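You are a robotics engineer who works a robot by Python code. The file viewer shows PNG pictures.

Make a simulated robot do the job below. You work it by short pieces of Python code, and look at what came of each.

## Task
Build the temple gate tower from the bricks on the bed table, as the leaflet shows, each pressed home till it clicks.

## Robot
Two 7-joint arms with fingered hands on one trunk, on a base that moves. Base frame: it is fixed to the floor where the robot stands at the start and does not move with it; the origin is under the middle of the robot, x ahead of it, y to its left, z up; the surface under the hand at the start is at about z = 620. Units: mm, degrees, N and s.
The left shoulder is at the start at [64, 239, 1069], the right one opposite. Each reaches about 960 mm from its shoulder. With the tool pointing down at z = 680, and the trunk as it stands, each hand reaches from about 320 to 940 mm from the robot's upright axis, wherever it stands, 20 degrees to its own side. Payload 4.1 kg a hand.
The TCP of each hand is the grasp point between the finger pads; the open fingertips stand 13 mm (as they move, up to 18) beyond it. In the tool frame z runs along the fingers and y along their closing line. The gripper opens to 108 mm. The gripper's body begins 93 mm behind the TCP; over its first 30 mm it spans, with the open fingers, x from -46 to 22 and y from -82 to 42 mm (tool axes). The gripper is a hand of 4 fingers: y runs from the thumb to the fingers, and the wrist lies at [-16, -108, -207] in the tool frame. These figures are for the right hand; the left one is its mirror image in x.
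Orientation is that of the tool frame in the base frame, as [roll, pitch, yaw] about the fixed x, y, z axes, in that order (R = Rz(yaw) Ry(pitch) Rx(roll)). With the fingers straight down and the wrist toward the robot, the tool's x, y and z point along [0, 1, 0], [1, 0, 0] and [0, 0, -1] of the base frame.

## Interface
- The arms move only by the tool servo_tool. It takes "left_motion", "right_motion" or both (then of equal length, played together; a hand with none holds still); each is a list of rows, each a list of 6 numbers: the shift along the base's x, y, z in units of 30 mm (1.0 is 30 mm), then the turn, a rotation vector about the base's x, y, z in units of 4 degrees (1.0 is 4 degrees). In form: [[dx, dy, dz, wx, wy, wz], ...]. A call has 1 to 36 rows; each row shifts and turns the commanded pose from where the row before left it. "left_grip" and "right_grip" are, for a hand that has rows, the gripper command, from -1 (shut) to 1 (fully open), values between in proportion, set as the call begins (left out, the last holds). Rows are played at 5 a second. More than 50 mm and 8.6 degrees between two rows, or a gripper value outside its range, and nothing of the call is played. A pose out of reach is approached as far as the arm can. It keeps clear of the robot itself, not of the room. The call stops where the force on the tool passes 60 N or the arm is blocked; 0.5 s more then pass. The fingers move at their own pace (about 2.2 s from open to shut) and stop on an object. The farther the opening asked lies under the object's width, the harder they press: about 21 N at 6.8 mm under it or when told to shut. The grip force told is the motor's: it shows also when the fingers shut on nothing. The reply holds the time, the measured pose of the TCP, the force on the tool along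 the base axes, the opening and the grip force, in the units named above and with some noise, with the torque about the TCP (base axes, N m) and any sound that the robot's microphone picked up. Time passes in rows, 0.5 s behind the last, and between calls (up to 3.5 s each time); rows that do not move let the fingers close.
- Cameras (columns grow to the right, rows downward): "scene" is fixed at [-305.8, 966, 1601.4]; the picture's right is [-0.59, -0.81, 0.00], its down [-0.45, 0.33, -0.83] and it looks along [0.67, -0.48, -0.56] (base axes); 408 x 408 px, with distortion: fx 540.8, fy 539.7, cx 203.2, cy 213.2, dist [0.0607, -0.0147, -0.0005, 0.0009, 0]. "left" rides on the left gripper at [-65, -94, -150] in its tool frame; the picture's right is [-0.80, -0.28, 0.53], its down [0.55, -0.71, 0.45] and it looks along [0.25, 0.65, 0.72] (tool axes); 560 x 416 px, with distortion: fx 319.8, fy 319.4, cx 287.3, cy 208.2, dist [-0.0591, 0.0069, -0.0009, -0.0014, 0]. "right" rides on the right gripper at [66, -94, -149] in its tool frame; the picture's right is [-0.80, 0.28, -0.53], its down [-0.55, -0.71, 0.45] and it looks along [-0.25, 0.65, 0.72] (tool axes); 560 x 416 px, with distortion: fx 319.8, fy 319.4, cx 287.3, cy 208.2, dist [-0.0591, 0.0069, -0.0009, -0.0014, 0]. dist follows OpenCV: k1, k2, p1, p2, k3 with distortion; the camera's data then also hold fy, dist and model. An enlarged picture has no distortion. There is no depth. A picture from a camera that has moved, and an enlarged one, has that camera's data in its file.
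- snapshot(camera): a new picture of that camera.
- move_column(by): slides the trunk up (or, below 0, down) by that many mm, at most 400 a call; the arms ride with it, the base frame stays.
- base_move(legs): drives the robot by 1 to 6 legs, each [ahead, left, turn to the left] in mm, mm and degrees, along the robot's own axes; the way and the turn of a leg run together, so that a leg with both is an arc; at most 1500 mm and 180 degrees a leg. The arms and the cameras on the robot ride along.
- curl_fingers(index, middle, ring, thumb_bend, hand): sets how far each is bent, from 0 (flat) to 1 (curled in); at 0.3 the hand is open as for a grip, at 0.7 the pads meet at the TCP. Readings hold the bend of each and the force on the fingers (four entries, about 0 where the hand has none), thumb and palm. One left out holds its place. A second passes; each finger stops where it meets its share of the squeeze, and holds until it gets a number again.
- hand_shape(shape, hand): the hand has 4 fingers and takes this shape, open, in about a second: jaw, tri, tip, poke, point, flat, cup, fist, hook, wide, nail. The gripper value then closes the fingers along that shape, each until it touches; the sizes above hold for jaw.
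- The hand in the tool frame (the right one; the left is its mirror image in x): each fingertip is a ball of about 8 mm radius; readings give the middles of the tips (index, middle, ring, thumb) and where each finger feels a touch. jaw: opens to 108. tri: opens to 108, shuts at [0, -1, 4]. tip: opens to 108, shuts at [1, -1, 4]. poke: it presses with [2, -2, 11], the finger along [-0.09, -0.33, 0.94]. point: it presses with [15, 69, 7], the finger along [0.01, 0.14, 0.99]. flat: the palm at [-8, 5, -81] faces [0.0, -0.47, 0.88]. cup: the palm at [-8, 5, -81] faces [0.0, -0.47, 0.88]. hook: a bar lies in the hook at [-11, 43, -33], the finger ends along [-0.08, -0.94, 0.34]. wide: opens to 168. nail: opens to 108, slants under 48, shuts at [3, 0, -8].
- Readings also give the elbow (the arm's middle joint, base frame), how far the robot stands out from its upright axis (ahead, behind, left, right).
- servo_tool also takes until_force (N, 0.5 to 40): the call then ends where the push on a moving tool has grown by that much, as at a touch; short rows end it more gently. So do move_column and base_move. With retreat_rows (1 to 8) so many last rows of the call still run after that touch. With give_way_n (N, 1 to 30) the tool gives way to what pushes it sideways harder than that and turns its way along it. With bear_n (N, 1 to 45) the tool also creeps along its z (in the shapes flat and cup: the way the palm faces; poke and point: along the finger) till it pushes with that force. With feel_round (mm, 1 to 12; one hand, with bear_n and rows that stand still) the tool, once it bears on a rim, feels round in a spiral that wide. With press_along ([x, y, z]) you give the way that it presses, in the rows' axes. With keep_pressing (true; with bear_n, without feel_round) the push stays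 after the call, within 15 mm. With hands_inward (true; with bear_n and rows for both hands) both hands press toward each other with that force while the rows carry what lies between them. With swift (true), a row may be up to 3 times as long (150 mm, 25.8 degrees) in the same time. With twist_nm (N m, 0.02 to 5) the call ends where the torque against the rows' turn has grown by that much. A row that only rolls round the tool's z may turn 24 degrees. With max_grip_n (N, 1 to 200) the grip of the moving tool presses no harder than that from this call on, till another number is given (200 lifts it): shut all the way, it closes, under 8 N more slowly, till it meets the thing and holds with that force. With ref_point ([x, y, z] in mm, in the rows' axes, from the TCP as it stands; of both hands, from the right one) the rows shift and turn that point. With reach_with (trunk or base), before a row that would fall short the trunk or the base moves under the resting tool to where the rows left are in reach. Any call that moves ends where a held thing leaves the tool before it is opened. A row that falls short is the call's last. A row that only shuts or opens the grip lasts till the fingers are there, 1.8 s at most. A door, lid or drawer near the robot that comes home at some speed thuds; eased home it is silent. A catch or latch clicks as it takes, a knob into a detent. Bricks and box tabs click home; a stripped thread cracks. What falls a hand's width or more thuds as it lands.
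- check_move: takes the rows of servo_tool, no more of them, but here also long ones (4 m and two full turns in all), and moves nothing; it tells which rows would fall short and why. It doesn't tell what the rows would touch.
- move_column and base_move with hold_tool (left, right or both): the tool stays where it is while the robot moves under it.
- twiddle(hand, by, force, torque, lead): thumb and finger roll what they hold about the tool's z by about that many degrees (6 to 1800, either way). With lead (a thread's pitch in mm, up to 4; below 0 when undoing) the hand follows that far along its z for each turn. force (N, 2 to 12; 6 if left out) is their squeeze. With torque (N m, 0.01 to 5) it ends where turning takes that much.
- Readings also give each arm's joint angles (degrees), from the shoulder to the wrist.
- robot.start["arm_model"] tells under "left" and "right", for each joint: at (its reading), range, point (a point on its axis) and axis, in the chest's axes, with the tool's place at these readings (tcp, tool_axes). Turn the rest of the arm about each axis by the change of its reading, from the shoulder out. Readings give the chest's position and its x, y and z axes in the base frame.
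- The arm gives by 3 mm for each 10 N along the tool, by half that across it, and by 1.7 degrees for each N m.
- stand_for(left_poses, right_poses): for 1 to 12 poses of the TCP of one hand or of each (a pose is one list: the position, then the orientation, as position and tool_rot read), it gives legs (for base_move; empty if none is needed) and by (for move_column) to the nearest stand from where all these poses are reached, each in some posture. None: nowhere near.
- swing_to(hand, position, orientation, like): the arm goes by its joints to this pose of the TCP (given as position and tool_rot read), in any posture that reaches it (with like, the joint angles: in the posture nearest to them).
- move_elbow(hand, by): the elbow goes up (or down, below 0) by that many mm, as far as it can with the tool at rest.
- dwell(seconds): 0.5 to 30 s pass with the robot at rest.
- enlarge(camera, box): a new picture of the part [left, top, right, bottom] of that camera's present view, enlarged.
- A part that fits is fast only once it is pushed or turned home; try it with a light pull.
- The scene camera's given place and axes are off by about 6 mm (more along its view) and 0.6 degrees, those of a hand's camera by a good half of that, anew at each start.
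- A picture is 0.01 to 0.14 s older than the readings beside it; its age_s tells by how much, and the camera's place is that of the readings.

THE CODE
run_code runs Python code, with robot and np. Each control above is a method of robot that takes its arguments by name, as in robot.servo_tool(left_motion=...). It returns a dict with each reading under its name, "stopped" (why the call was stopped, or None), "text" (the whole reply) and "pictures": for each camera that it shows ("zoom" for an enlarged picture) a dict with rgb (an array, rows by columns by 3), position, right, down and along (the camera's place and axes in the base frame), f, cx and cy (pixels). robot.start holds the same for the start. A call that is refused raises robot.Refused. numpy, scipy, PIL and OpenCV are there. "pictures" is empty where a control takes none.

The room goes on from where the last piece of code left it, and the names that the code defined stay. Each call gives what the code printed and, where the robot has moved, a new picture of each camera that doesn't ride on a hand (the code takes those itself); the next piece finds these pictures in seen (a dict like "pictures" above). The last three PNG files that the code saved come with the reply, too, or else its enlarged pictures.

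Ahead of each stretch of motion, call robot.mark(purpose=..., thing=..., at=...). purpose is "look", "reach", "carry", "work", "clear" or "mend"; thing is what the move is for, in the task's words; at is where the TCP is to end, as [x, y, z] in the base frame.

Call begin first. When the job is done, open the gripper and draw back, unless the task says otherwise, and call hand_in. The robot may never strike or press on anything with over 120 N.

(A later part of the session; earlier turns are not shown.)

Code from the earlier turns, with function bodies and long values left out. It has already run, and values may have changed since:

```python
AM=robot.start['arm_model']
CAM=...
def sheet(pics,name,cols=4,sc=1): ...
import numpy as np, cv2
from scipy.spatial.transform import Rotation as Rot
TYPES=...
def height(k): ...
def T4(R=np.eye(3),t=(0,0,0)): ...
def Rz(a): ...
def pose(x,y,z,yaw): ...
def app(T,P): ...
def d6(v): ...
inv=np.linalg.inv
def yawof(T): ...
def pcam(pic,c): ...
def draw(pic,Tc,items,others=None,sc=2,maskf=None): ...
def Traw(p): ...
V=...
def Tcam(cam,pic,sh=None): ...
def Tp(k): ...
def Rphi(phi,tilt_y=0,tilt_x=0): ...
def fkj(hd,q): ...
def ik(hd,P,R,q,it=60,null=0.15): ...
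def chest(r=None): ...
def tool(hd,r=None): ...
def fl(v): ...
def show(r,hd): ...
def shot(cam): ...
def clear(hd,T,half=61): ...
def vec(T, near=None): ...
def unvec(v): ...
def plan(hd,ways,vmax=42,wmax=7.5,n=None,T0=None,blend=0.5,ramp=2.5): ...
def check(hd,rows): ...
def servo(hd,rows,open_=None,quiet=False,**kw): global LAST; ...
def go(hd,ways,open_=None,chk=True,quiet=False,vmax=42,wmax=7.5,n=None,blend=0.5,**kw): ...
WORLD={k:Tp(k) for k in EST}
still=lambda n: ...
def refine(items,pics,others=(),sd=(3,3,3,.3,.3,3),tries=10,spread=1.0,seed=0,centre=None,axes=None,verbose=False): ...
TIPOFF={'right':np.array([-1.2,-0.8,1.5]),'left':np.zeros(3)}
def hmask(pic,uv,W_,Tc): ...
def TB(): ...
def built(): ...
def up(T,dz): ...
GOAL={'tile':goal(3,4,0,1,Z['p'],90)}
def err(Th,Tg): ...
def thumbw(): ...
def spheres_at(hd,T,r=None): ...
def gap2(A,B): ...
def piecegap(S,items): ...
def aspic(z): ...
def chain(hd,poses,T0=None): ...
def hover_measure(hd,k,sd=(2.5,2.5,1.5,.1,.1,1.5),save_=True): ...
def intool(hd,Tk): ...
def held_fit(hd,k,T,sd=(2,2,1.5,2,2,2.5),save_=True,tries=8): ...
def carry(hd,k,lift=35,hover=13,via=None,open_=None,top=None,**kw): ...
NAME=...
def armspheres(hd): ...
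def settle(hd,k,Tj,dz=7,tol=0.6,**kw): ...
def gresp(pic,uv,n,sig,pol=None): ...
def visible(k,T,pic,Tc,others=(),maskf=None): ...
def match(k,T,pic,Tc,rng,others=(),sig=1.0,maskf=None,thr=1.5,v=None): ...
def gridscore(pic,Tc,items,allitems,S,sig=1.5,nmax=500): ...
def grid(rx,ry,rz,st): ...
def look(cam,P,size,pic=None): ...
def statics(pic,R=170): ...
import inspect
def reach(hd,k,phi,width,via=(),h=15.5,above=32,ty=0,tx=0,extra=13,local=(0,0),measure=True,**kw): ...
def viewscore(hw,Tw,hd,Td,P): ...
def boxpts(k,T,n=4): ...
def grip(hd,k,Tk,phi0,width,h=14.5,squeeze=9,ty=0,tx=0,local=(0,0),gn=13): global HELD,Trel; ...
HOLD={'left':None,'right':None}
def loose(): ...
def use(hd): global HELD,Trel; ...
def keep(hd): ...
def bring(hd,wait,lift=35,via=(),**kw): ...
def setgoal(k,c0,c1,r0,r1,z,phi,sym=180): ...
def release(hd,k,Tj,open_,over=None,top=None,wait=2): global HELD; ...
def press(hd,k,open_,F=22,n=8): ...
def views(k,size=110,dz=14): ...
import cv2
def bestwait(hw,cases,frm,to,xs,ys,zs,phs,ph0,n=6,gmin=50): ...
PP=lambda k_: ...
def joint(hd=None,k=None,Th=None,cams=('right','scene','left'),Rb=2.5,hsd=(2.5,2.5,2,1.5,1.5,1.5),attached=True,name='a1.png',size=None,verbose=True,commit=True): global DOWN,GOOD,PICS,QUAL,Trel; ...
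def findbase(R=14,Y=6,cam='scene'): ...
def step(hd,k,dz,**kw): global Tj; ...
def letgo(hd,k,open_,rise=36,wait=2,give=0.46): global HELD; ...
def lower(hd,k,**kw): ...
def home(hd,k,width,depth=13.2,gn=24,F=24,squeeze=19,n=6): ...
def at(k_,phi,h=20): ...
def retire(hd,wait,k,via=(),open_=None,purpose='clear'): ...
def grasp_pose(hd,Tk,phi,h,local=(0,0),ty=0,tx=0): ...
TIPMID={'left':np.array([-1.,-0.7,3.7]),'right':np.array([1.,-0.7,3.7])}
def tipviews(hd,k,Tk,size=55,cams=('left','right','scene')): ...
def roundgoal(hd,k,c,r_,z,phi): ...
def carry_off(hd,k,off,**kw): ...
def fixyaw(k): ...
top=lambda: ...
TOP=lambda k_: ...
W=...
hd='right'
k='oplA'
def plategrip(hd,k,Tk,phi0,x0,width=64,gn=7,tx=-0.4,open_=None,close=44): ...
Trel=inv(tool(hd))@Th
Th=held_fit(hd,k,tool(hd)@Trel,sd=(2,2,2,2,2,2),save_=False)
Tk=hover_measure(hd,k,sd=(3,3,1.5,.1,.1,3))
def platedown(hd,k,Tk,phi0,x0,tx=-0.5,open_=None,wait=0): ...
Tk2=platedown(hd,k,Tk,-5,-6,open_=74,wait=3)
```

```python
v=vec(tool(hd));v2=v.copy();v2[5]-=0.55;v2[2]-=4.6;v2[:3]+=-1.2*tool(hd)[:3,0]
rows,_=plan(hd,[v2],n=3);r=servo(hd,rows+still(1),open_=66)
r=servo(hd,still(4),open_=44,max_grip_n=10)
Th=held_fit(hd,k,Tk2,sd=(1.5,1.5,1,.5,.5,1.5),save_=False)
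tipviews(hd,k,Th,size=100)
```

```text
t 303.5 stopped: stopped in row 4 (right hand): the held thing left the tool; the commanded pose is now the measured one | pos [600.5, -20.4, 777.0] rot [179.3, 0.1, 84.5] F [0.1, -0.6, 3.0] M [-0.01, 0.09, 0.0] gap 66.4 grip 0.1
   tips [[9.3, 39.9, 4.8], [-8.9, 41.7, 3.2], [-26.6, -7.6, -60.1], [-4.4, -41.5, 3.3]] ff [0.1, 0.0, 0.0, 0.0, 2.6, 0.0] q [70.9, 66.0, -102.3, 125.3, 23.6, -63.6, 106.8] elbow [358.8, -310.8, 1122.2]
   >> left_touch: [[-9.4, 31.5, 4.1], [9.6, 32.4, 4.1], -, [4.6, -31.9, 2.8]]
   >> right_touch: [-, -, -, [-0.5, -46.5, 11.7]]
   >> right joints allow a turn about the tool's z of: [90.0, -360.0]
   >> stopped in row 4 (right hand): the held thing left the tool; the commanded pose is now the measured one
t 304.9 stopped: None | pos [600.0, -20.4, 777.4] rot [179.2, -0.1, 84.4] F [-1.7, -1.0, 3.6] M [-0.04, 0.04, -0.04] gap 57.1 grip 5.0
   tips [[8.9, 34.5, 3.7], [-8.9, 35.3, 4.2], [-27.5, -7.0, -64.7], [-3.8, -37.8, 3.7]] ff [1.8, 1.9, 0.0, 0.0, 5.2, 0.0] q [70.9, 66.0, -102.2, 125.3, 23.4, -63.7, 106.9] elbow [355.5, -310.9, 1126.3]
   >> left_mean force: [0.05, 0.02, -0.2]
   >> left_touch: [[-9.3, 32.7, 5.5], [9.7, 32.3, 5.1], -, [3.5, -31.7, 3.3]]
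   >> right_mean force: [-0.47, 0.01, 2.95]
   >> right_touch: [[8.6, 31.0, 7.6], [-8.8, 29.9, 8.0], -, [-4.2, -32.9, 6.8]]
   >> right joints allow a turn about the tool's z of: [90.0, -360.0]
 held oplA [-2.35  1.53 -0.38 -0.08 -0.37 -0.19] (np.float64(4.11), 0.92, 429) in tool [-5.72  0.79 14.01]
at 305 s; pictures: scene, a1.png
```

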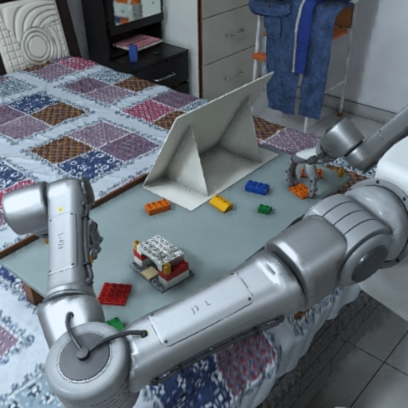

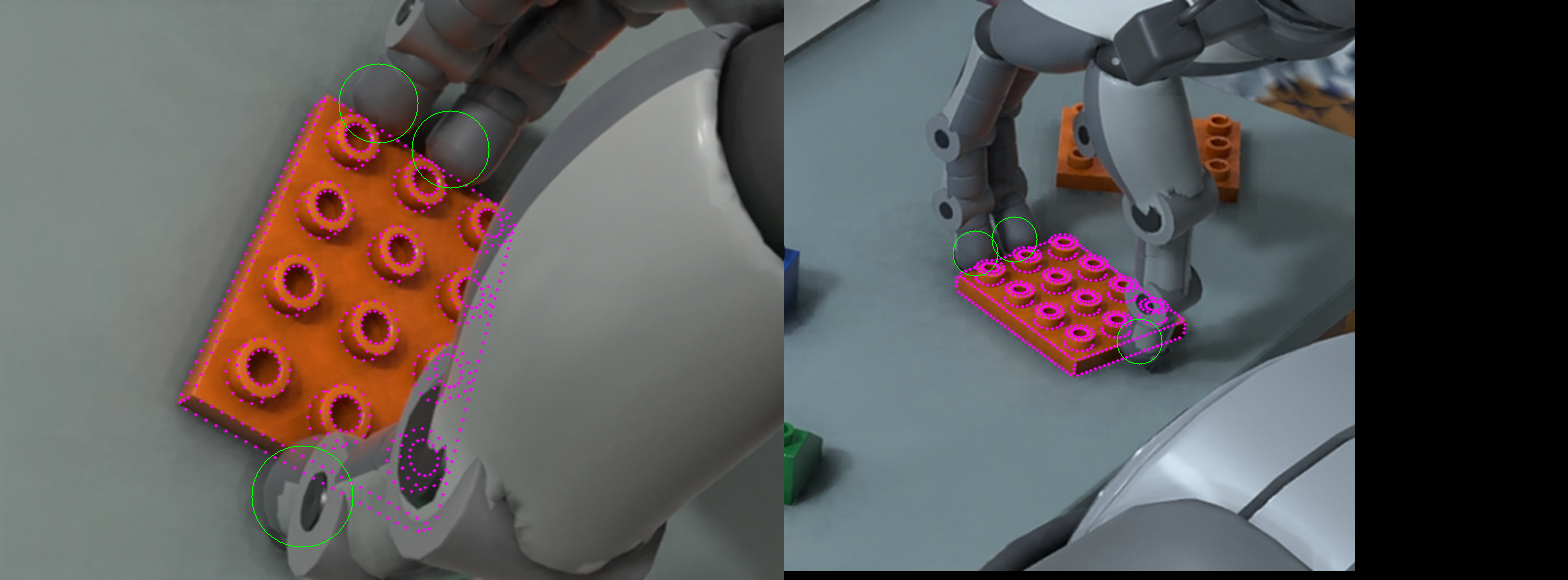

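```python
def intool2(hd,T,Tc=None):
    """piece in the tool frame from the hand camera's picture alone (free of the readings' noise)"""
    if Tc is None: Tc=Tcam(hd,shot(hd))
    M=T4(CAM[hd][1],CAM[hd][0])@d6(V['c_'+hd])@inv(Tc)@T;M[:3,3]+=TIPOFF[hd];return M
p=shot(hd);print((inv(tool(hd))@Traw(p))[:3,3],CAM[hd][0],V['c_'+hd])
for i in range(2):
    Th=held_fit(hd,k,Th,sd=(1,1,1,.5,.5,1),save_=False,tries=3);M=intool2(hd,Th);print(M[:3,3],Rot.from_matrix(M[:3,:3]).as_euler('xyz',degrees=True))
```

```text
[  64.44  -92.43 -149.69] [  66.94  -93.56 -148.75] [ 5.55 -4.78 -0.8   0.02  0.12  0.03]
 held oplA [-0.04  0.02  0.14 -0.04 -0.01 -0.02] (np.float64(4.15), 0.9, 426) in tool [-5.7   0.75 13.86]
[-3.2  -0.6  14.93] [-179.71   -0.25   -0.08]
 held oplA [ 0.   -0.   -0.   -0.01  0.   -0.01] (np.float64(4.11), 0.9, 426) in tool [-5.71  0.75 13.87]
[-3.21 -0.6  14.94] [-179.71   -0.26   -0.07]
at 305 s; pictures: 1381_zoom.png, 1384_zoom.png
```

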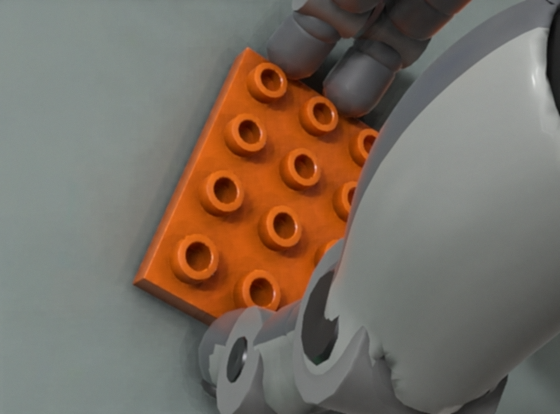

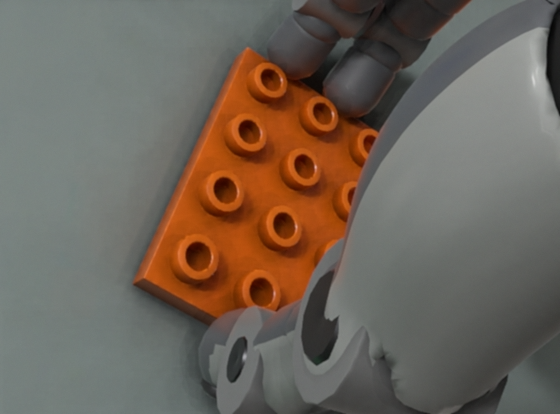

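```python
IB={'right':np.array([0,-0.6,-1.25]),'left':np.zeros(3)}
def inhand(hd,k,T,**kw):
    z=look(hd,app(T,[0,0,height(k)*0.7]),max(TYPES[k][1:])*16+32)
    Gd=grid(4,4,3,0.6);sc=gridscore(z,z['Tc'],[(k,T)],[(k,T)],Gd)-0.25*(Gd**2).sum(1);T0=T4(t=Gd[sc.argmax()])@T
    D,d,s_,q=refine([(k,T0)],[z],sd=kw.get('sd',(1.5,1.5,1.5,1,1,1.5)),tries=4);Tn=D@T0
    M=intool2(hd,Tn);M[:3,3]+=IB[hd];e=Rot.from_matrix(M[:3,:3]).as_euler('xyz',degrees=True);e=(e+45)%90-45
    print(' piece in hand',M[:3,3].round(2),e.round(2),q[1:]);sheet([draw(z,z['Tc'],[(k,Tn)],sc=1.4,maskf=hmask)],'a1.png',1)
    return Tn,M[:3,3],e
xt=tool(hd)[:3,0];d=3.4*xt+[0,0,4.0]
r=servo(hd,still(1)+[fl(np.r_[d/60,0,0,0])]*2,open_=65)
Th,m,e=inhand(hd,k,Th)
```

```text
t 306.8 stopped: None | pos [601.5, -17.4, 779.7] rot [179.3, -0.2, 84.4] F [-0.5, -0.2, 0.4] M [0.01, 0.0, -0.02] gap 65.5 grip 0.1
   tips [[9.0, 40.3, 4.1], [-8.8, 38.8, 3.6], [-26.8, -8.7, -61.2], [-3.9, -41.4, 2.8]] ff [0.0, 0.0, 0.1, 0.1, 0.1, 0.1] q [71.2, 65.6, -102.0, 125.5, 23.9, -64.2, 106.9] elbow [359.5, -309.9, 1126.8]
   >> left_touch: [[-10.2, 32.0, 3.9], [10.2, 32.2, 3.9], -, [4.1, -32.1, 3.3]]
   >> right joints allow a turn about the tool's z of: [90.0, -360.0]
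 piece in hand [-6.79 -0.26 15.96] [-0.04 -0.18 -0.28] (0.89, 436)
at 307 s; pictures: scene, a1.png
```

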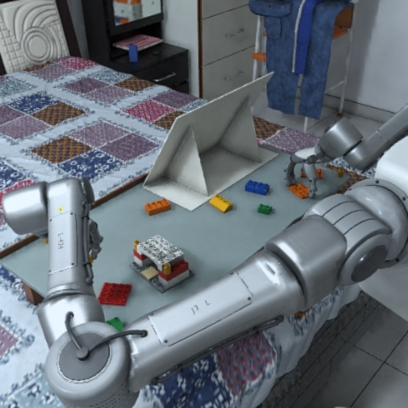

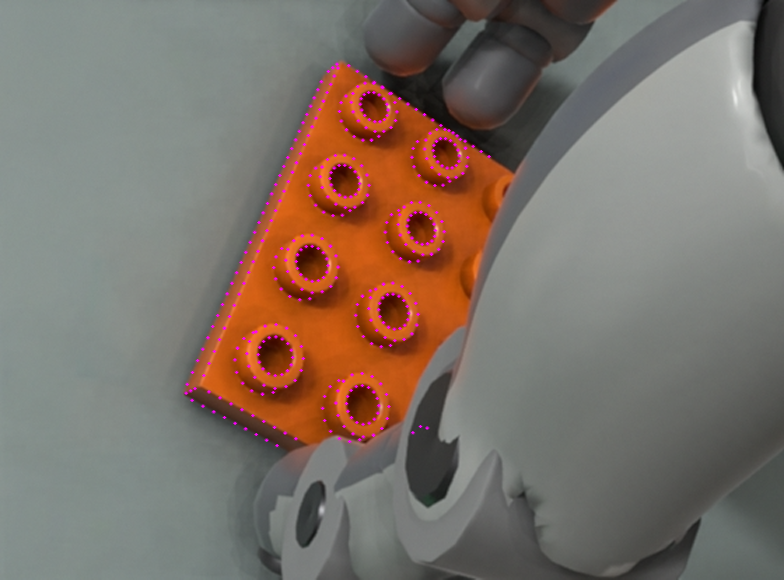

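```python
r=servo(hd,still(4),open_=40,max_grip_n=8)
Th,m,e=inhand(hd,k,Th)
```

```text
t 308.5 stopped: None | pos [602.0, -18.5, 780.2] rot [179.1, -0.1, 84.3] F [-0.5, 0.9, 3.3] M [-0.03, -0.01, -0.01] gap 50.6 grip 5.0
   tips [[10.2, 32.0, 4.1], [-9.2, 31.4, 4.4], [-27.4, -6.1, -65.9], [-3.3, -35.0, 3.3]] ff [2.2, 2.9, 0.0, 0.1, 4.6, 0.0] q [71.2, 65.7, -102.0, 125.6, 23.9, -64.3, 106.9] elbow [359.5, -309.9, 1126.8]
   >> left_mean force: [-0.22, 0.24, 0.02]
   >> left_touch: [[-8.8, 32.3, 4.2], [9.5, 32.3, 5.6], -, [4.6, -31.5, 3.1]]
   >> right_mean force: [-0.03, 0.1, 1.52]
   >> right_touch: [[9.4, 27.1, 7.1], [-7.7, 29.7, 10.1], -, [-4.5, -31.0, 6.6]]
   >> right joints allow a turn about the tool's z of: [90.0, -360.0]
 piece in hand [-6.86 -1.24 17.41] [ 0.24 -0.19 -1.05] (0.89, 361)
at 309 s; pictures: scene, a1.png
```

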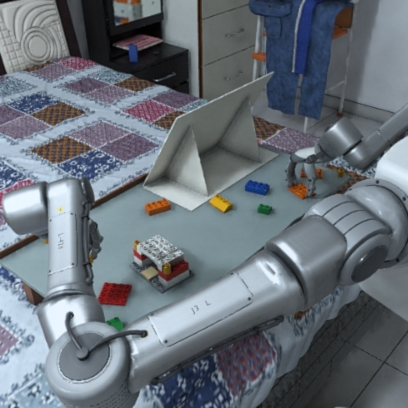

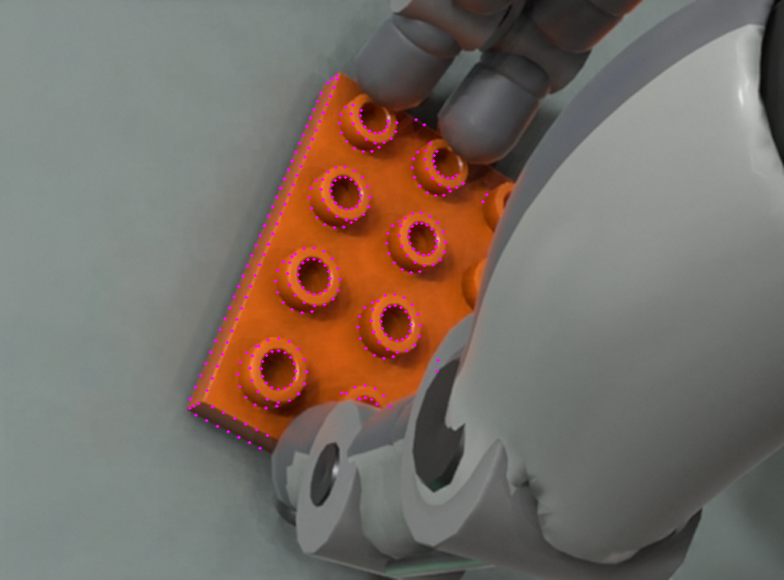

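```python
r=robot.dwell(seconds=4);LAST=r;print(r['t'],r['right_ft_force'],r.get('right_mean force'),r['right_grip_force'],r['right_finger forces'],r['right_touch'],r['right_fingertips'],r['right_bend'])
Th,m,e=inhand(hd,k,Th)
p=shot('scene');Tc=Tcam('scene',p)
def backp(p,Tc,u,v,z):
    d=Tc[:3,:3]@np.array([(u-p['cx'])/p['f'],(v-p['cy'])/p['f'],1]);return Tc[:3,3]+d*(z-Tc[2,3])/d[2]
zs=[look('scene',[590,-150,765],260),look('scene',[500,50,765],300),look('scene',[400,680,765],260)]
out=[]
for z in zs:
    im=cv2.resize(np.asarray(z['rgb']).astype(np.uint8),None,fx=1.4,fy=1.4,interpolation=cv2.INTER_CUBIC)
    for x in range(300,760,50):
        for y in range(-300,850,50):
            uv=pcam(z,app(inv(z['Tc']),[[x,y,765.5]]))[0]*1.4
            if 0<uv[0]<570 and 0<uv[1]<570:
                cv2.circle(im,(int(uv[0]),int(uv[1])),2,(255,0,255),-1)
                if x%100==0 and y%100==0: cv2.putText(im,f'{x},{y}',(int(uv[0])+3,int(uv[1])-3),0,0.45,(255,255,0),1)
    out.append(im)
sheet(out,'a2.png',3)
```

```text
312.5 [0.0, -0.7, 4.1] [0.25, -0.07, 3.13] 5.0 [2.1, 2.8, 0.1, 0.1, 4.0, 0.1] [[10.8, 27.0, 6.8], [-7.5, 28.6, 11.3], None, [-4.7, -30.1, 7.3]] [[10.2, 32.0, 4.1], [-9.2, 31.4, 4.4], [-27.4, -6.1, -65.9], [-3.3, -35.0, 3.3]] [0.52, 0.52, 0.99, 0.5]
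 piece in hand [-6.98 -1.33 17.4 ] [ 0.43 -0.34 -1.2 ] (0.9, 361)
at 313 s; pictures: scene, a1.png, a2.png
```

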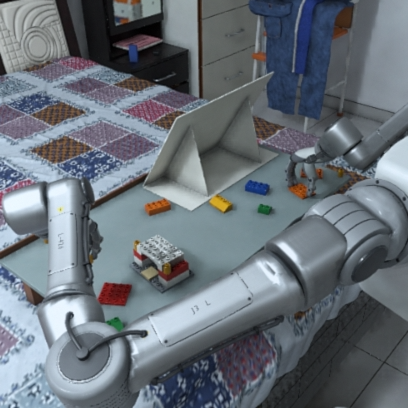

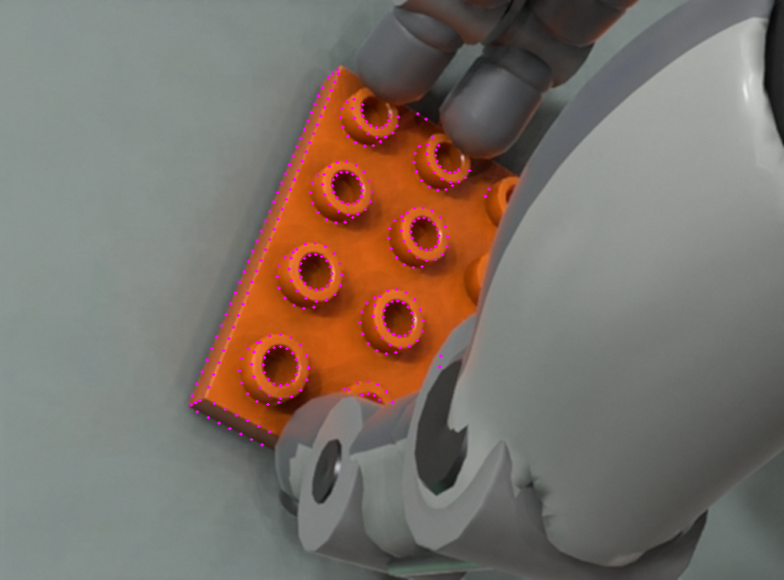

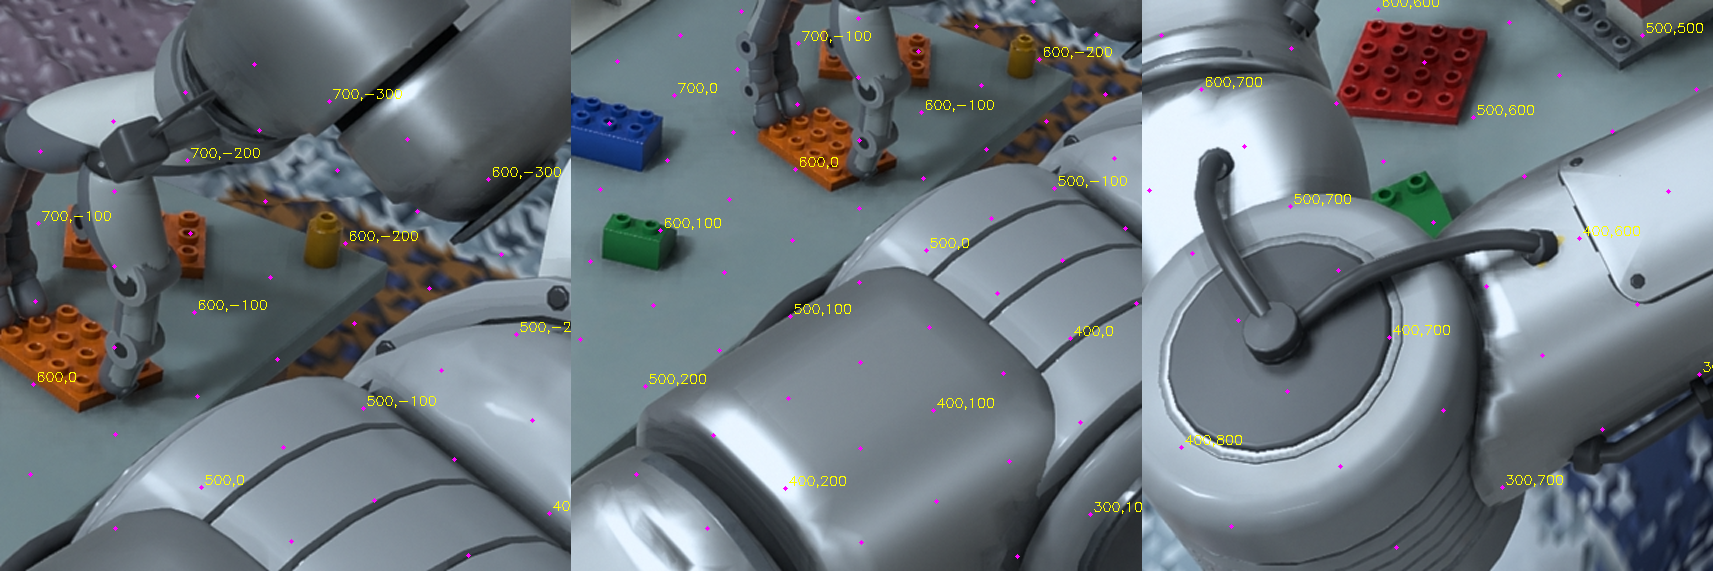

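```python
robot.mark(purpose='mend',thing=NAME[k],at=fl(tool(hd)[:3,3]-[0,0,4]))
v=vec(tool(hd));v2=v.copy();v2[5]+=0.25;v2[:3]+=-1.5*tool(hd)[:3,0]-0.6*tool(hd)[:3,1];v2[3]+=0.8
rows,_=plan(hd,[v2],n=2)
r=servo(hd,[[0,0,1.5/30,0,0,0]]+rows,open_=68,quiet=True);print(r['stopped'],r['right_position'],r['right_tool_rot'])
r=servo(hd,still(4),bear_n=8,press_along=[0,0,-1])
Th,m,e=inhand(hd,k,Th)
```

```text
None [601.9, -19.5, 781.1] [179.3, 0.1, 85.1]
t 314.9 stopped: None | pos [601.1, -19.5, 777.0] rot [179.4, 0.1, 85.5] F [-1.1, -2.3, 10.3] M [-0.02, 0.2, 0.11] gap 68.2 grip 0.1
   tips [[9.2, 41.9, 4.6], [-8.6, 41.9, 4.9], [-27.3, -8.1, -60.4], [-5.2, -43.1, 2.5]] ff [1.0, 1.6, 0.0, 0.0, 7.5, 0.1] q [70.7, 65.6, -101.9, 124.9, 23.8, -63.2, 105.8] elbow [357.5, -311.0, 1121.7]
   >> left_mean force: [-0.01, -0.06, 0.02]
   >> left_touch: [[-8.8, 32.1, 5.1], [9.8, 32.0, 4.9], -, [4.6, -31.9, 2.6]]
   >> right_mean force: [0.13, -1.04, 5.12]
   >> right_touch: [[14.1, 45.3, 12.9], [-12.9, 41.1, 13.3], -, [-0.5, -48.3, 12.3]]
   >> right joints allow a turn about the tool's z of: [90.0, -360.0]
 piece in hand [-6.66 -0.95 12.55] [-0.12 -0.12 -1.67] (0.87, 446)
at 315 s; pictures: scene, a1.png
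```

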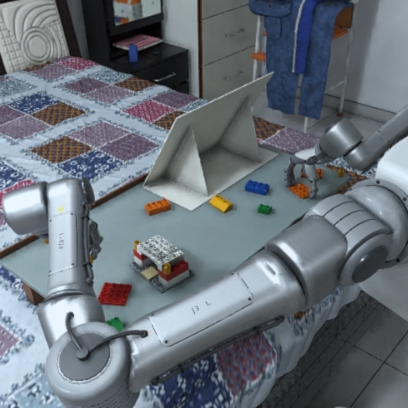

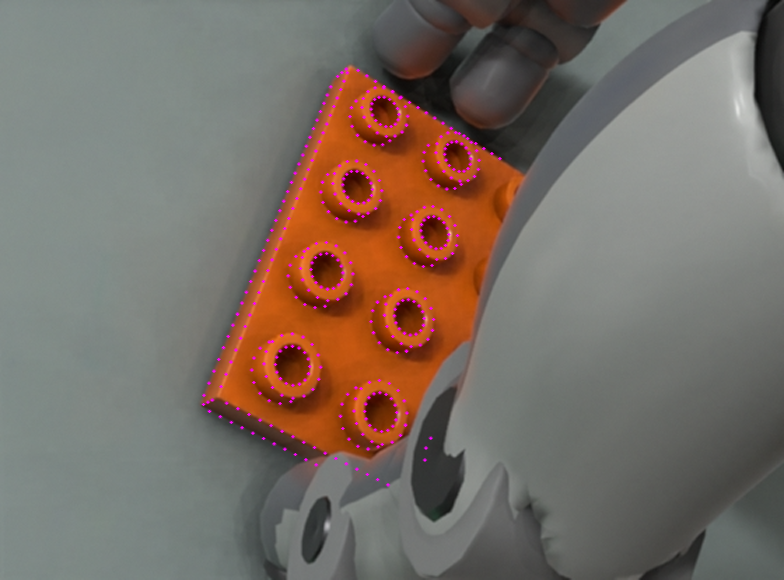

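```python
r=servo(hd,still(5),open_=44,max_grip_n=9,bear_n=8.5,press_along=[0,0,-1])
Th,m,e=inhand(hd,k,Th)
```

```text
t 316.4 stopped: None | pos [600.6, -19.2, 777.3] rot [179.4, 0.0, 85.3] F [0.0, -0.5, 7.6] M [0.04, 0.18, 0.0] gap 56.9 grip 5.0
   tips [[10.0, 33.1, 4.7], [-9.2, 33.4, 4.7], [-27.0, -7.2, -65.5], [-3.8, -41.1, 3.0]] ff [2.8, 2.4, 0.1, 0.0, 7.8, 0.1] q [70.7, 65.7, -101.9, 125.1, 23.7, -63.3, 106.0] elbow [357.5, -311.0, 1121.7]
   >> left_mean force: [0.23, -0.03, -0.15]
   >> left_touch: [[-9.5, 31.8, 4.3], [9.2, 32.1, 5.2], -, [3.5, -32.9, 3.2]]
   >> right_mean force: [-0.46, -1.05, 8.45]
   >> right_touch: [[10.0, 28.7, 8.5], [-9.4, 29.2, 7.1], -, [-2.5, -40.0, 9.3]]
   >> right joints allow a turn about the tool's z of: [90.0, -360.0]
 piece in hand [-7.15 -2.77 12.93] [-0.04 -0.05 -2.53] (0.87, 411)
at 316 s; pictures: scene, a1.png
```

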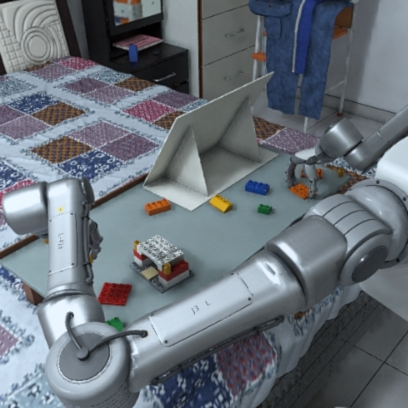

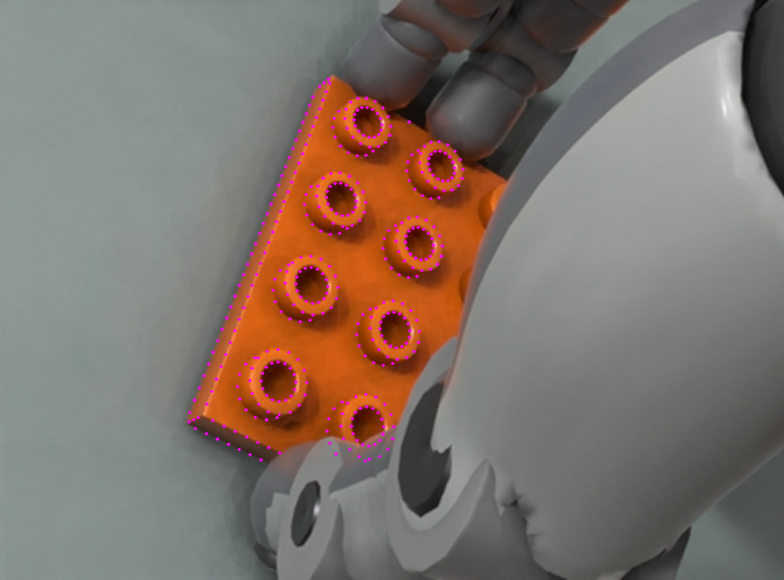

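```python
Trel=inv(tool(hd))@Th
r=servo(hd,[[0,0,f/30,0,0,0] for f in (1.2,1.2,1.2,1.2,1.5,2)])
Th,m,e=inhand(hd,k,tool(hd)@Trel)
```

```text
t 318.1 stopped: None | pos [600.9, -19.0, 782.2] rot [179.3, 0.0, 85.2] F [0.3, -0.2, 1.6] M [0.01, 0.04, -0.01] gap 48.5 grip 5.4
   tips [[9.2, 28.9, 3.9], [-9.1, 30.3, 3.9], [-27.1, -5.8, -66.3], [-3.4, -33.0, 3.5]] ff [1.3, 1.9, 0.0, 0.0, 3.4, 0.0] q [70.9, 66.2, -101.5, 125.8, 24.1, -63.8, 105.8] elbow [358.5, -306.7, 1125.5]
   >> left_touch: [[-8.6, 31.9, 5.2], [8.9, 32.0, 4.7], -, [4.2, -31.4, 2.9]]
   >> right_touch: [[8.7, 23.5, 8.3], [-13.3, 28.9, 12.5], -, [-3.5, -31.2, 7.2]]
   >> right joints allow a turn about the tool's z of: [90.0, -360.0]
 piece in hand [-7.73 -3.65 17.28] [ 0.25 -0.32 -4.99] (0.87, 339)
at 318 s; pictures: scene, a1.png
```

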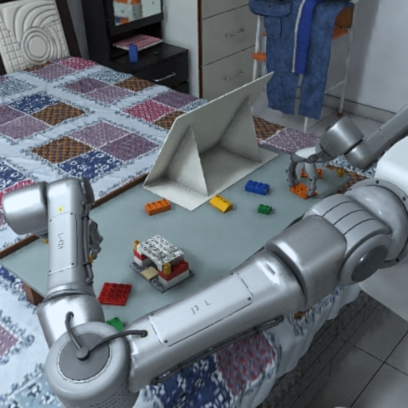

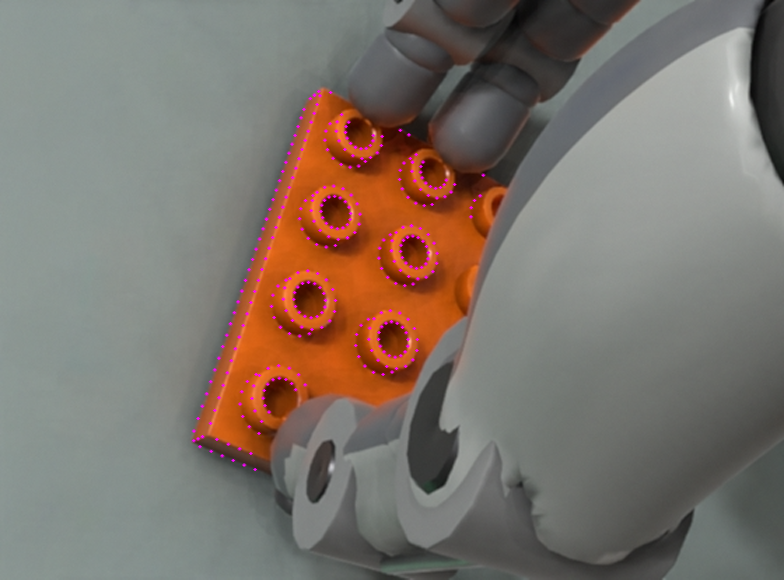

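```python
from scipy import ndimage as ndi
def edgeline(p,A,B,zt=766.1,rng=9,n=40,show_=True):
    """table edge near the segment A-B: offsets (mm, outward +) of the strongest step across it"""
    A=np.array(A,float);B=np.array(B,float);t=(B-A)/np.linalg.norm(B-A);nn=np.array([-t[1],t[0]]);im=np.asarray(p['rgb']).astype(float).mean(2)
    s=np.linspace(0,1,n);o=np.arange(-rng,rng+.01,0.25);P=(A+(B-A)*s[:,None])[:,None]+o[None,:,None]*nn
    uv=pcam(p,app(inv(p['Tc']),np.c_[P.reshape(-1,2),np.full(P.size//2,zt)]));I=ndi.map_coordinates(im,[uv[:,1],uv[:,0]],order=1).reshape(n,-1)
    return I,o,nn
z=look('scene',[556,-110,765],200)
I,o,nn=edgeline(z,(570,-195),(545,-50),rng=20,n=60)
im=cv2.resize(np.clip((I-I.min())/(np.percentile(I,98)-I.min())*255,0,255).astype(np.uint8),None,fx=4,fy=8,interpolation=cv2.INTER_CUBIC);im=cv2.cvtColor(im,cv2.COLOR_GRAY2RGB)
for x in range(-20,21,5): cv2.line(im,(int((x+20)*16),0),(int((x+20)*16),12),(255,0,0),1)
z2=shot('right')
sheet([np.clip((cv2.resize(np.asarray(z['rgb']),None,fx=1.5,fy=1.5)/255.)**0.7*255,0,255).astype(np.uint8),im,np.asarray(z2['rgb'])],'a1.png',3)
print(nn,Th[:3,3],yawof(Th))
```

```text
[-0.99 -0.17] [598.59 -27.56 765.99] 90.06834398892461
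at 318 s; pictures: a1.png
```

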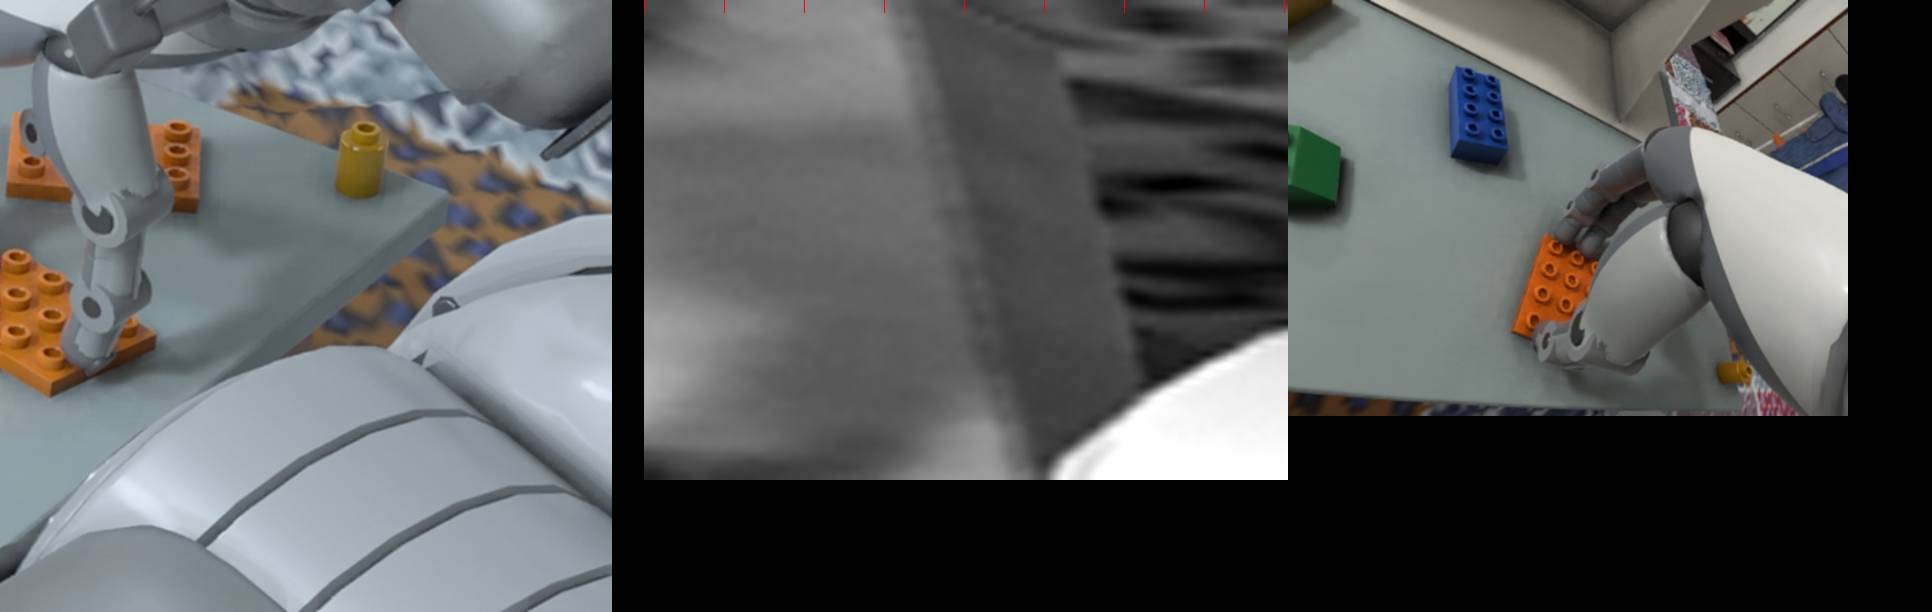

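```python
E0=np.array([573.4,-194.5]);EN=np.array([-np.cos(np.radians(12.5)),-np.sin(np.radians(12.5))]);ET=np.array([-EN[1],EN[0]])*-1
inside=lambda P:-float((np.array(P)[:2]-E0)@EN)
print(ET,inside(Th[:3,3]))
Trel=inv(tool(hd))@Th;HELD=k;keep(hd)
def slide(hd,k,Tp,P,yaw,F=2.5,vmax=9,wmax=6.5):
    """cage-drag the plate on the table so that its middle goes to P"""
    Tt=pose(P[0],P[1],Tp[2,3],yaw)@inv(pose(*Tp[:3,3],yawof(Tp)))@tool(hd);v=vec(Tt,vec(tool(hd))[3]+((yaw-yawof(Tp)+180)%360-180))
    rows,Ts=plan(hd,[v],vmax=vmax,wmax=wmax);t_=check(hd,rows);assert 'every row is in reach' in t_,t_
    g=min(piecegap(spheres_at(hd,T),[a for a in loose()+built() if a[0]!=k]) for T in Ts);c=min(clear(hd,T,40) for T in Ts);print(len(rows),'rows',g,round(c));assert g[0]>8 and c>5
    return servo(hd,rows,bear_n=F,press_along=[0,0,-1])
P1=Th[:2,3]+EN*(inside(Th[:3,3])-30)
robot.mark(purpose='mend',thing=NAME[k],at=fl([*P1,781]))
r=slide(hd,k,Th,P1,192.5)
Th,m,e=inhand(hd,k,tool(hd)@Trel,sd=(2,2,1.5,1,1,3));print(Th[:3,3],yawof(Th),inside(Th[:3,3]))
```

```text
[-0.22  0.98] 60.72610021194764
19 rows (np.float64(44.5), 'oplB') 141
t 321.6 stopped: stopped in row 15 (right hand): the held thing left the tool; the commanded pose is now the measured one | pos [569.9, -31.9, 783.1] rot [179.2, 0.0, 159.4] F [0.6, -0.8, 0.3] M [-0.04, -0.01, 0.01] gap 44.0 grip 0.1
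   tips [[9.4, 28.4, 3.7], [-9.8, 29.5, 4.1], [-27.8, -7.0, -59.9], [-2.4, -30.4, 3.2]] ff [0.0, 0.0, 0.0, 0.0, 0.6, 0.0] q [99.4, 66.3, -142.0, 113.6, 37.8, 9.2, 40.2] elbow [366.2, -282.3, 1246.7]
   >> left_touch: [[-9.4, 32.5, 5.3], [9.0, 32.8, 4.8], -, [4.1, -32.2, 2.8]]
   >> right_touch: [-, -, -, [-0.8, -27.2, 9.0]]
   >> right joints allow a turn about the tool's z of: [160.0, 0.0]
   >> stopped in row 15 (right hand): the held thing left the tool; the commanded pose is now the measured one
 piece in hand [-10.89  -2.7   17.43] [-0.38  1.04 -1.94] (0.36, 293)
[580.69 -37.11 767.73] 161.20684268606527 41.18023404016293
at 322 s; pictures: scene, a1.png
```

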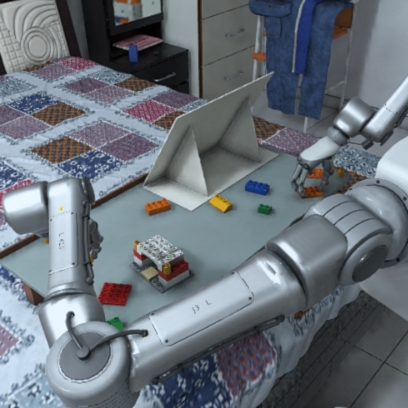

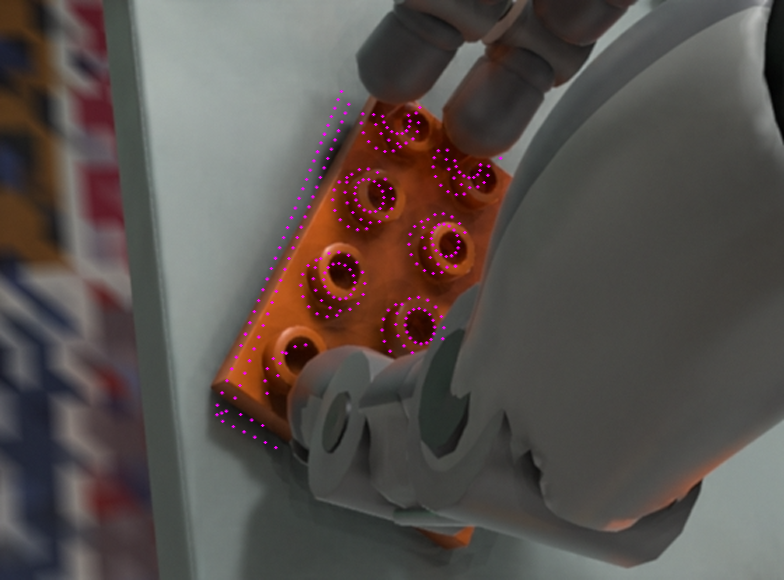

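```python
HELD=None;HOLD[hd]=None
def ontable(hd,k,T,R=9,Y=10,cams=('scene',)):
    z=look(hd,app(T,[0,0,height(k)*0.7]),max(TYPES[k][1:])*16+50);res=[]
    for yw in np.arange(-Y,Y+.01,1.25):
        T1=pose(*T[:2,3],766.1,yawof(T)+yw);Gd=grid(R,R,1.6,0.8);sc=gridscore(z,z['Tc'],[(k,T1)],[(k,T1)],Gd,sig=1.8,nmax=250)-0.8*Gd[:,2]**2;res.append((sc.max(),T4(t=Gd[sc.argmax()])@T1))
    T1=max(res,key=lambda a:a[0])[1];D,d,s_,q=refine([(k,T1)],[z],sd=(1,1,1,.1,.1,1),tries=3);T1=D@T1
    M=intool2(hd,T1);M[:3,3]+=IB[hd];print(' on table',T1[:3,3].round(1),round(yawof(T1),1),q[1:],'in hand',M[:3,3].round(1),'inside',round(inside(T1[:3,3]),1))
    ims=[]
    for p in [z]+[look(c,app(T1,[0,0,4]),130) for c in cams]:
        if p is None: continue
        im=draw(p,p['Tc'],[(k,T1)],sc=1.4,maskf=hmask);s0=(T1[:2,3]-E0)@ET
        for uv in pcam(p,app(inv(p['Tc']),[[*(E0+ET*s+EN*-1.2),T1[2,3] if p is z else 766.1] for s in s0+np.arange(-70,70,6)])): cv2.circle(im,(int((uv[0]+.5)*1.4),int((uv[1]+.5)*1.4)),1,(255,255,0),-1)
        ims.append(im)
    sheet(ims,'a1.png',2);assert q[1]>0.6;WORLD[k]=T1;return T1
Tk=ontable(hd,k,Th)
```

```text
on table [583.1 -37.1 765.3] 153.6 (0.9, 296) in hand [-13.2  -1.8  19.9] inside 43.6
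at 322 s; pictures: a1.png
```

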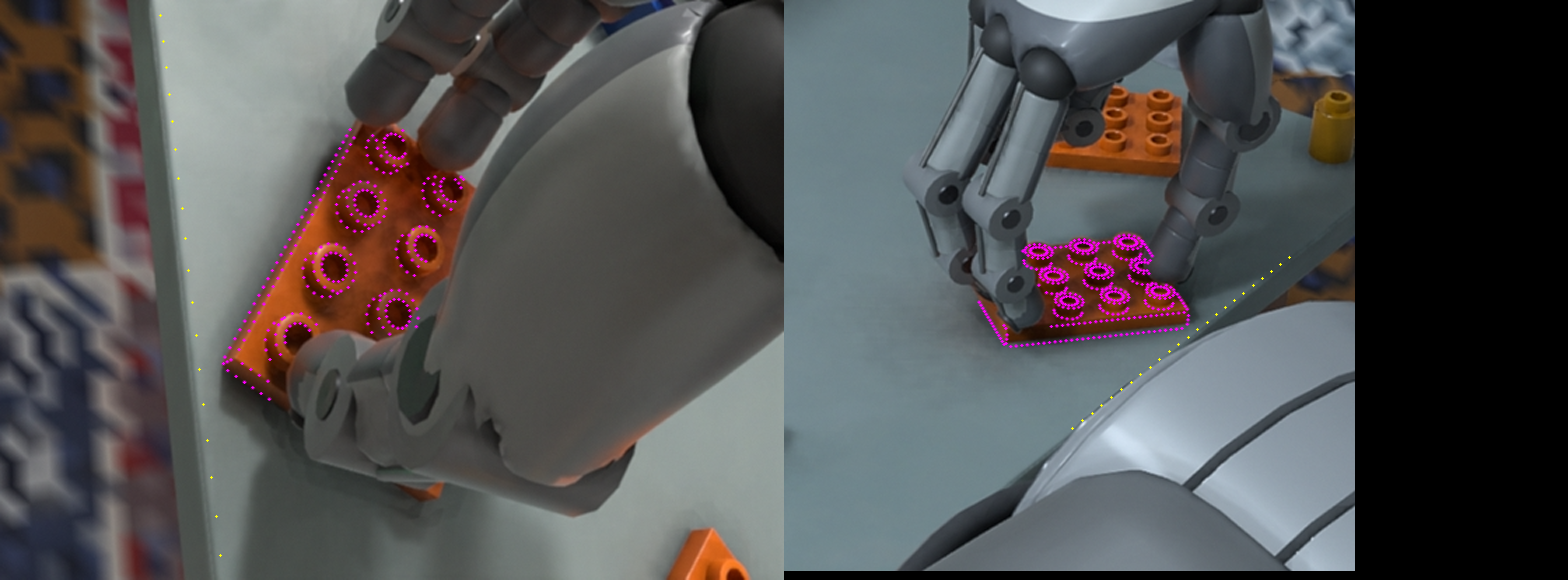

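```python
print(AM['right']['range']);print(LAST['right_joint angles'])
for ph in (75,85,95,102):
    print(ph,chain('right',[W(583,-37,795,65),W(583,-37,778,65),W(550,-44,778,ph),W(533,-48,772,ph)]))
print('carry',chain('right',[W(550,-44,800,85),W(530,200,860,90),W(563,484,860,95)]))
c_,R_=chest();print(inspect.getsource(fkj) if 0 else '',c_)
def iks(hd,v,n=14,seed=0):
    c_,R_=chest();T=unvec(v);P=R_.T@(T[:3,3]-c_);R=R_.T@T[:3,:3];rs=np.random.default_rng(seed);rg=np.array(AM[hd]['range']);out=[]
    for i in range(n):
        q,e,m,pts=ik(hd,P,R,rg[:,0]+(rg[:,1]-rg[:,0])*(0.15+0.7*rs.random(7)),it=120)
        if e<2: out.append((q.round(),round(m),(c_+R_@pts[3]).round()))
    return out
for v in (W(533,-48,772,102),W(533,-48,772,-78)):
    print(v)
    for o in iks('right',v): print('  ',o)
```

```text
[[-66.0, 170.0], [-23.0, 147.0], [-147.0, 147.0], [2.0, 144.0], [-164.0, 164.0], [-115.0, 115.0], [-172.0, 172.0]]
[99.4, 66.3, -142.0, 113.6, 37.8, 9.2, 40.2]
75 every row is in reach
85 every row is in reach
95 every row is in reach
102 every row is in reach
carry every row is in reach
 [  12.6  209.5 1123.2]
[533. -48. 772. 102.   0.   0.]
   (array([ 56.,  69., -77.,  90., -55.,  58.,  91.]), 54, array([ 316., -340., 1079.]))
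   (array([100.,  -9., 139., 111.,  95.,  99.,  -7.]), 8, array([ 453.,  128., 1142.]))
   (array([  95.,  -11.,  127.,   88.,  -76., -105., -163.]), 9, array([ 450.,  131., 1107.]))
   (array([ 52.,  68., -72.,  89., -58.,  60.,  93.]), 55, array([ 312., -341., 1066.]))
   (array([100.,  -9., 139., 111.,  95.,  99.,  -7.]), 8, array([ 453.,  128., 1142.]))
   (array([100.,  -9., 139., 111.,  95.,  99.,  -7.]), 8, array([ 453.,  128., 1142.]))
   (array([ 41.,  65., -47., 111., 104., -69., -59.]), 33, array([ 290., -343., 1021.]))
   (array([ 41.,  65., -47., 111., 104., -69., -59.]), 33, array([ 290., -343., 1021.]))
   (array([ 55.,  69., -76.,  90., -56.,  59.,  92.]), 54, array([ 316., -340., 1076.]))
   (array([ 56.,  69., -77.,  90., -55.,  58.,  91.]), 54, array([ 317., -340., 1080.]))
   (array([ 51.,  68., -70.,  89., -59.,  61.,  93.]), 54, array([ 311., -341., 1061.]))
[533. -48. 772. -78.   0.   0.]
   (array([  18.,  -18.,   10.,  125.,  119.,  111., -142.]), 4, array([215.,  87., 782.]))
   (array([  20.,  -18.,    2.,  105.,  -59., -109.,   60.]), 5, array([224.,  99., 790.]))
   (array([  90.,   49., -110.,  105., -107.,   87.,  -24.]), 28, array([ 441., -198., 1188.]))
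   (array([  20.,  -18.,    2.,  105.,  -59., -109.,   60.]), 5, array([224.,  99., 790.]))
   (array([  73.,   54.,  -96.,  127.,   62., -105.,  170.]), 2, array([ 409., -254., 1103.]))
at 322 s; pictures: scene
```

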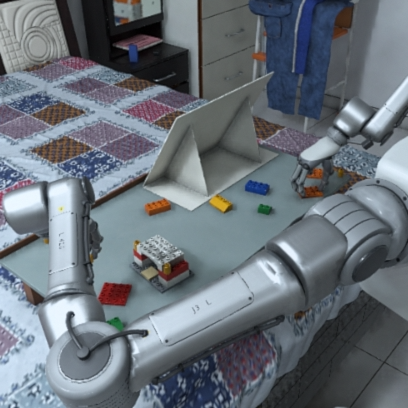

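```python
robot.mark(purpose='mend',thing=NAME[k],at=[583,-37,777])
ph=yawof(Tk)-90-3.0;TIPMID['right']=np.array([-2.0,-0.5,3.7])
r=go(hd,[vec(tool(hd))+[0,0,8,0,0,0],W(*Tk[:2,3],798,ph,0,-0.5)],vmax=10,wmax=4,quiet=True)
LAST=robot.move_elbow(hand='right',by=-150);show(LAST,'right')
LAST=robot.hand_shape(shape='tip',hand='right');print(LAST['right_fingertips'])
Tk=ontable(hd,k,Tk,R=4,Y=2.5)
```

```text
t 325.5 stopped: None | pos [584.1, -36.2, 798.4] rot [179.7, 0.2, 150.5] F [-0.2, -0.5, 0.0] M [0.02, -0.04, -0.01] gap 44.1 grip 0.0
   tips [[9.4, 28.4, 3.7], [-9.8, 29.5, 4.1], [-27.8, -7.0, -59.9], [-2.4, -30.4, 3.2]] ff [0.0, 0.0, 0.1, 0.0, 0.0, 0.0] q [53.0, 74.0, -69.1, 119.6, 78.8, -37.9, -3.9] elbow [290.6, -358.7, 1095.6]
   >> left_touch: [[-8.7, 31.9, 3.4], [9.1, 31.5, 4.8], -, [4.1, -32.0, 2.9]]
[[0.9, 60.9, 3.0], [-9.9, -5.1, -45.7], [-27.8, -7.0, -59.9], [-6.3, -60.9, 2.4]]
 on table [582.8 -36.9 766.9] 153.3 (0.91, 668) in hand [ 2.1 -2.3 33.4] inside 43.3
at 326 s; pictures: scene, a1.png
```

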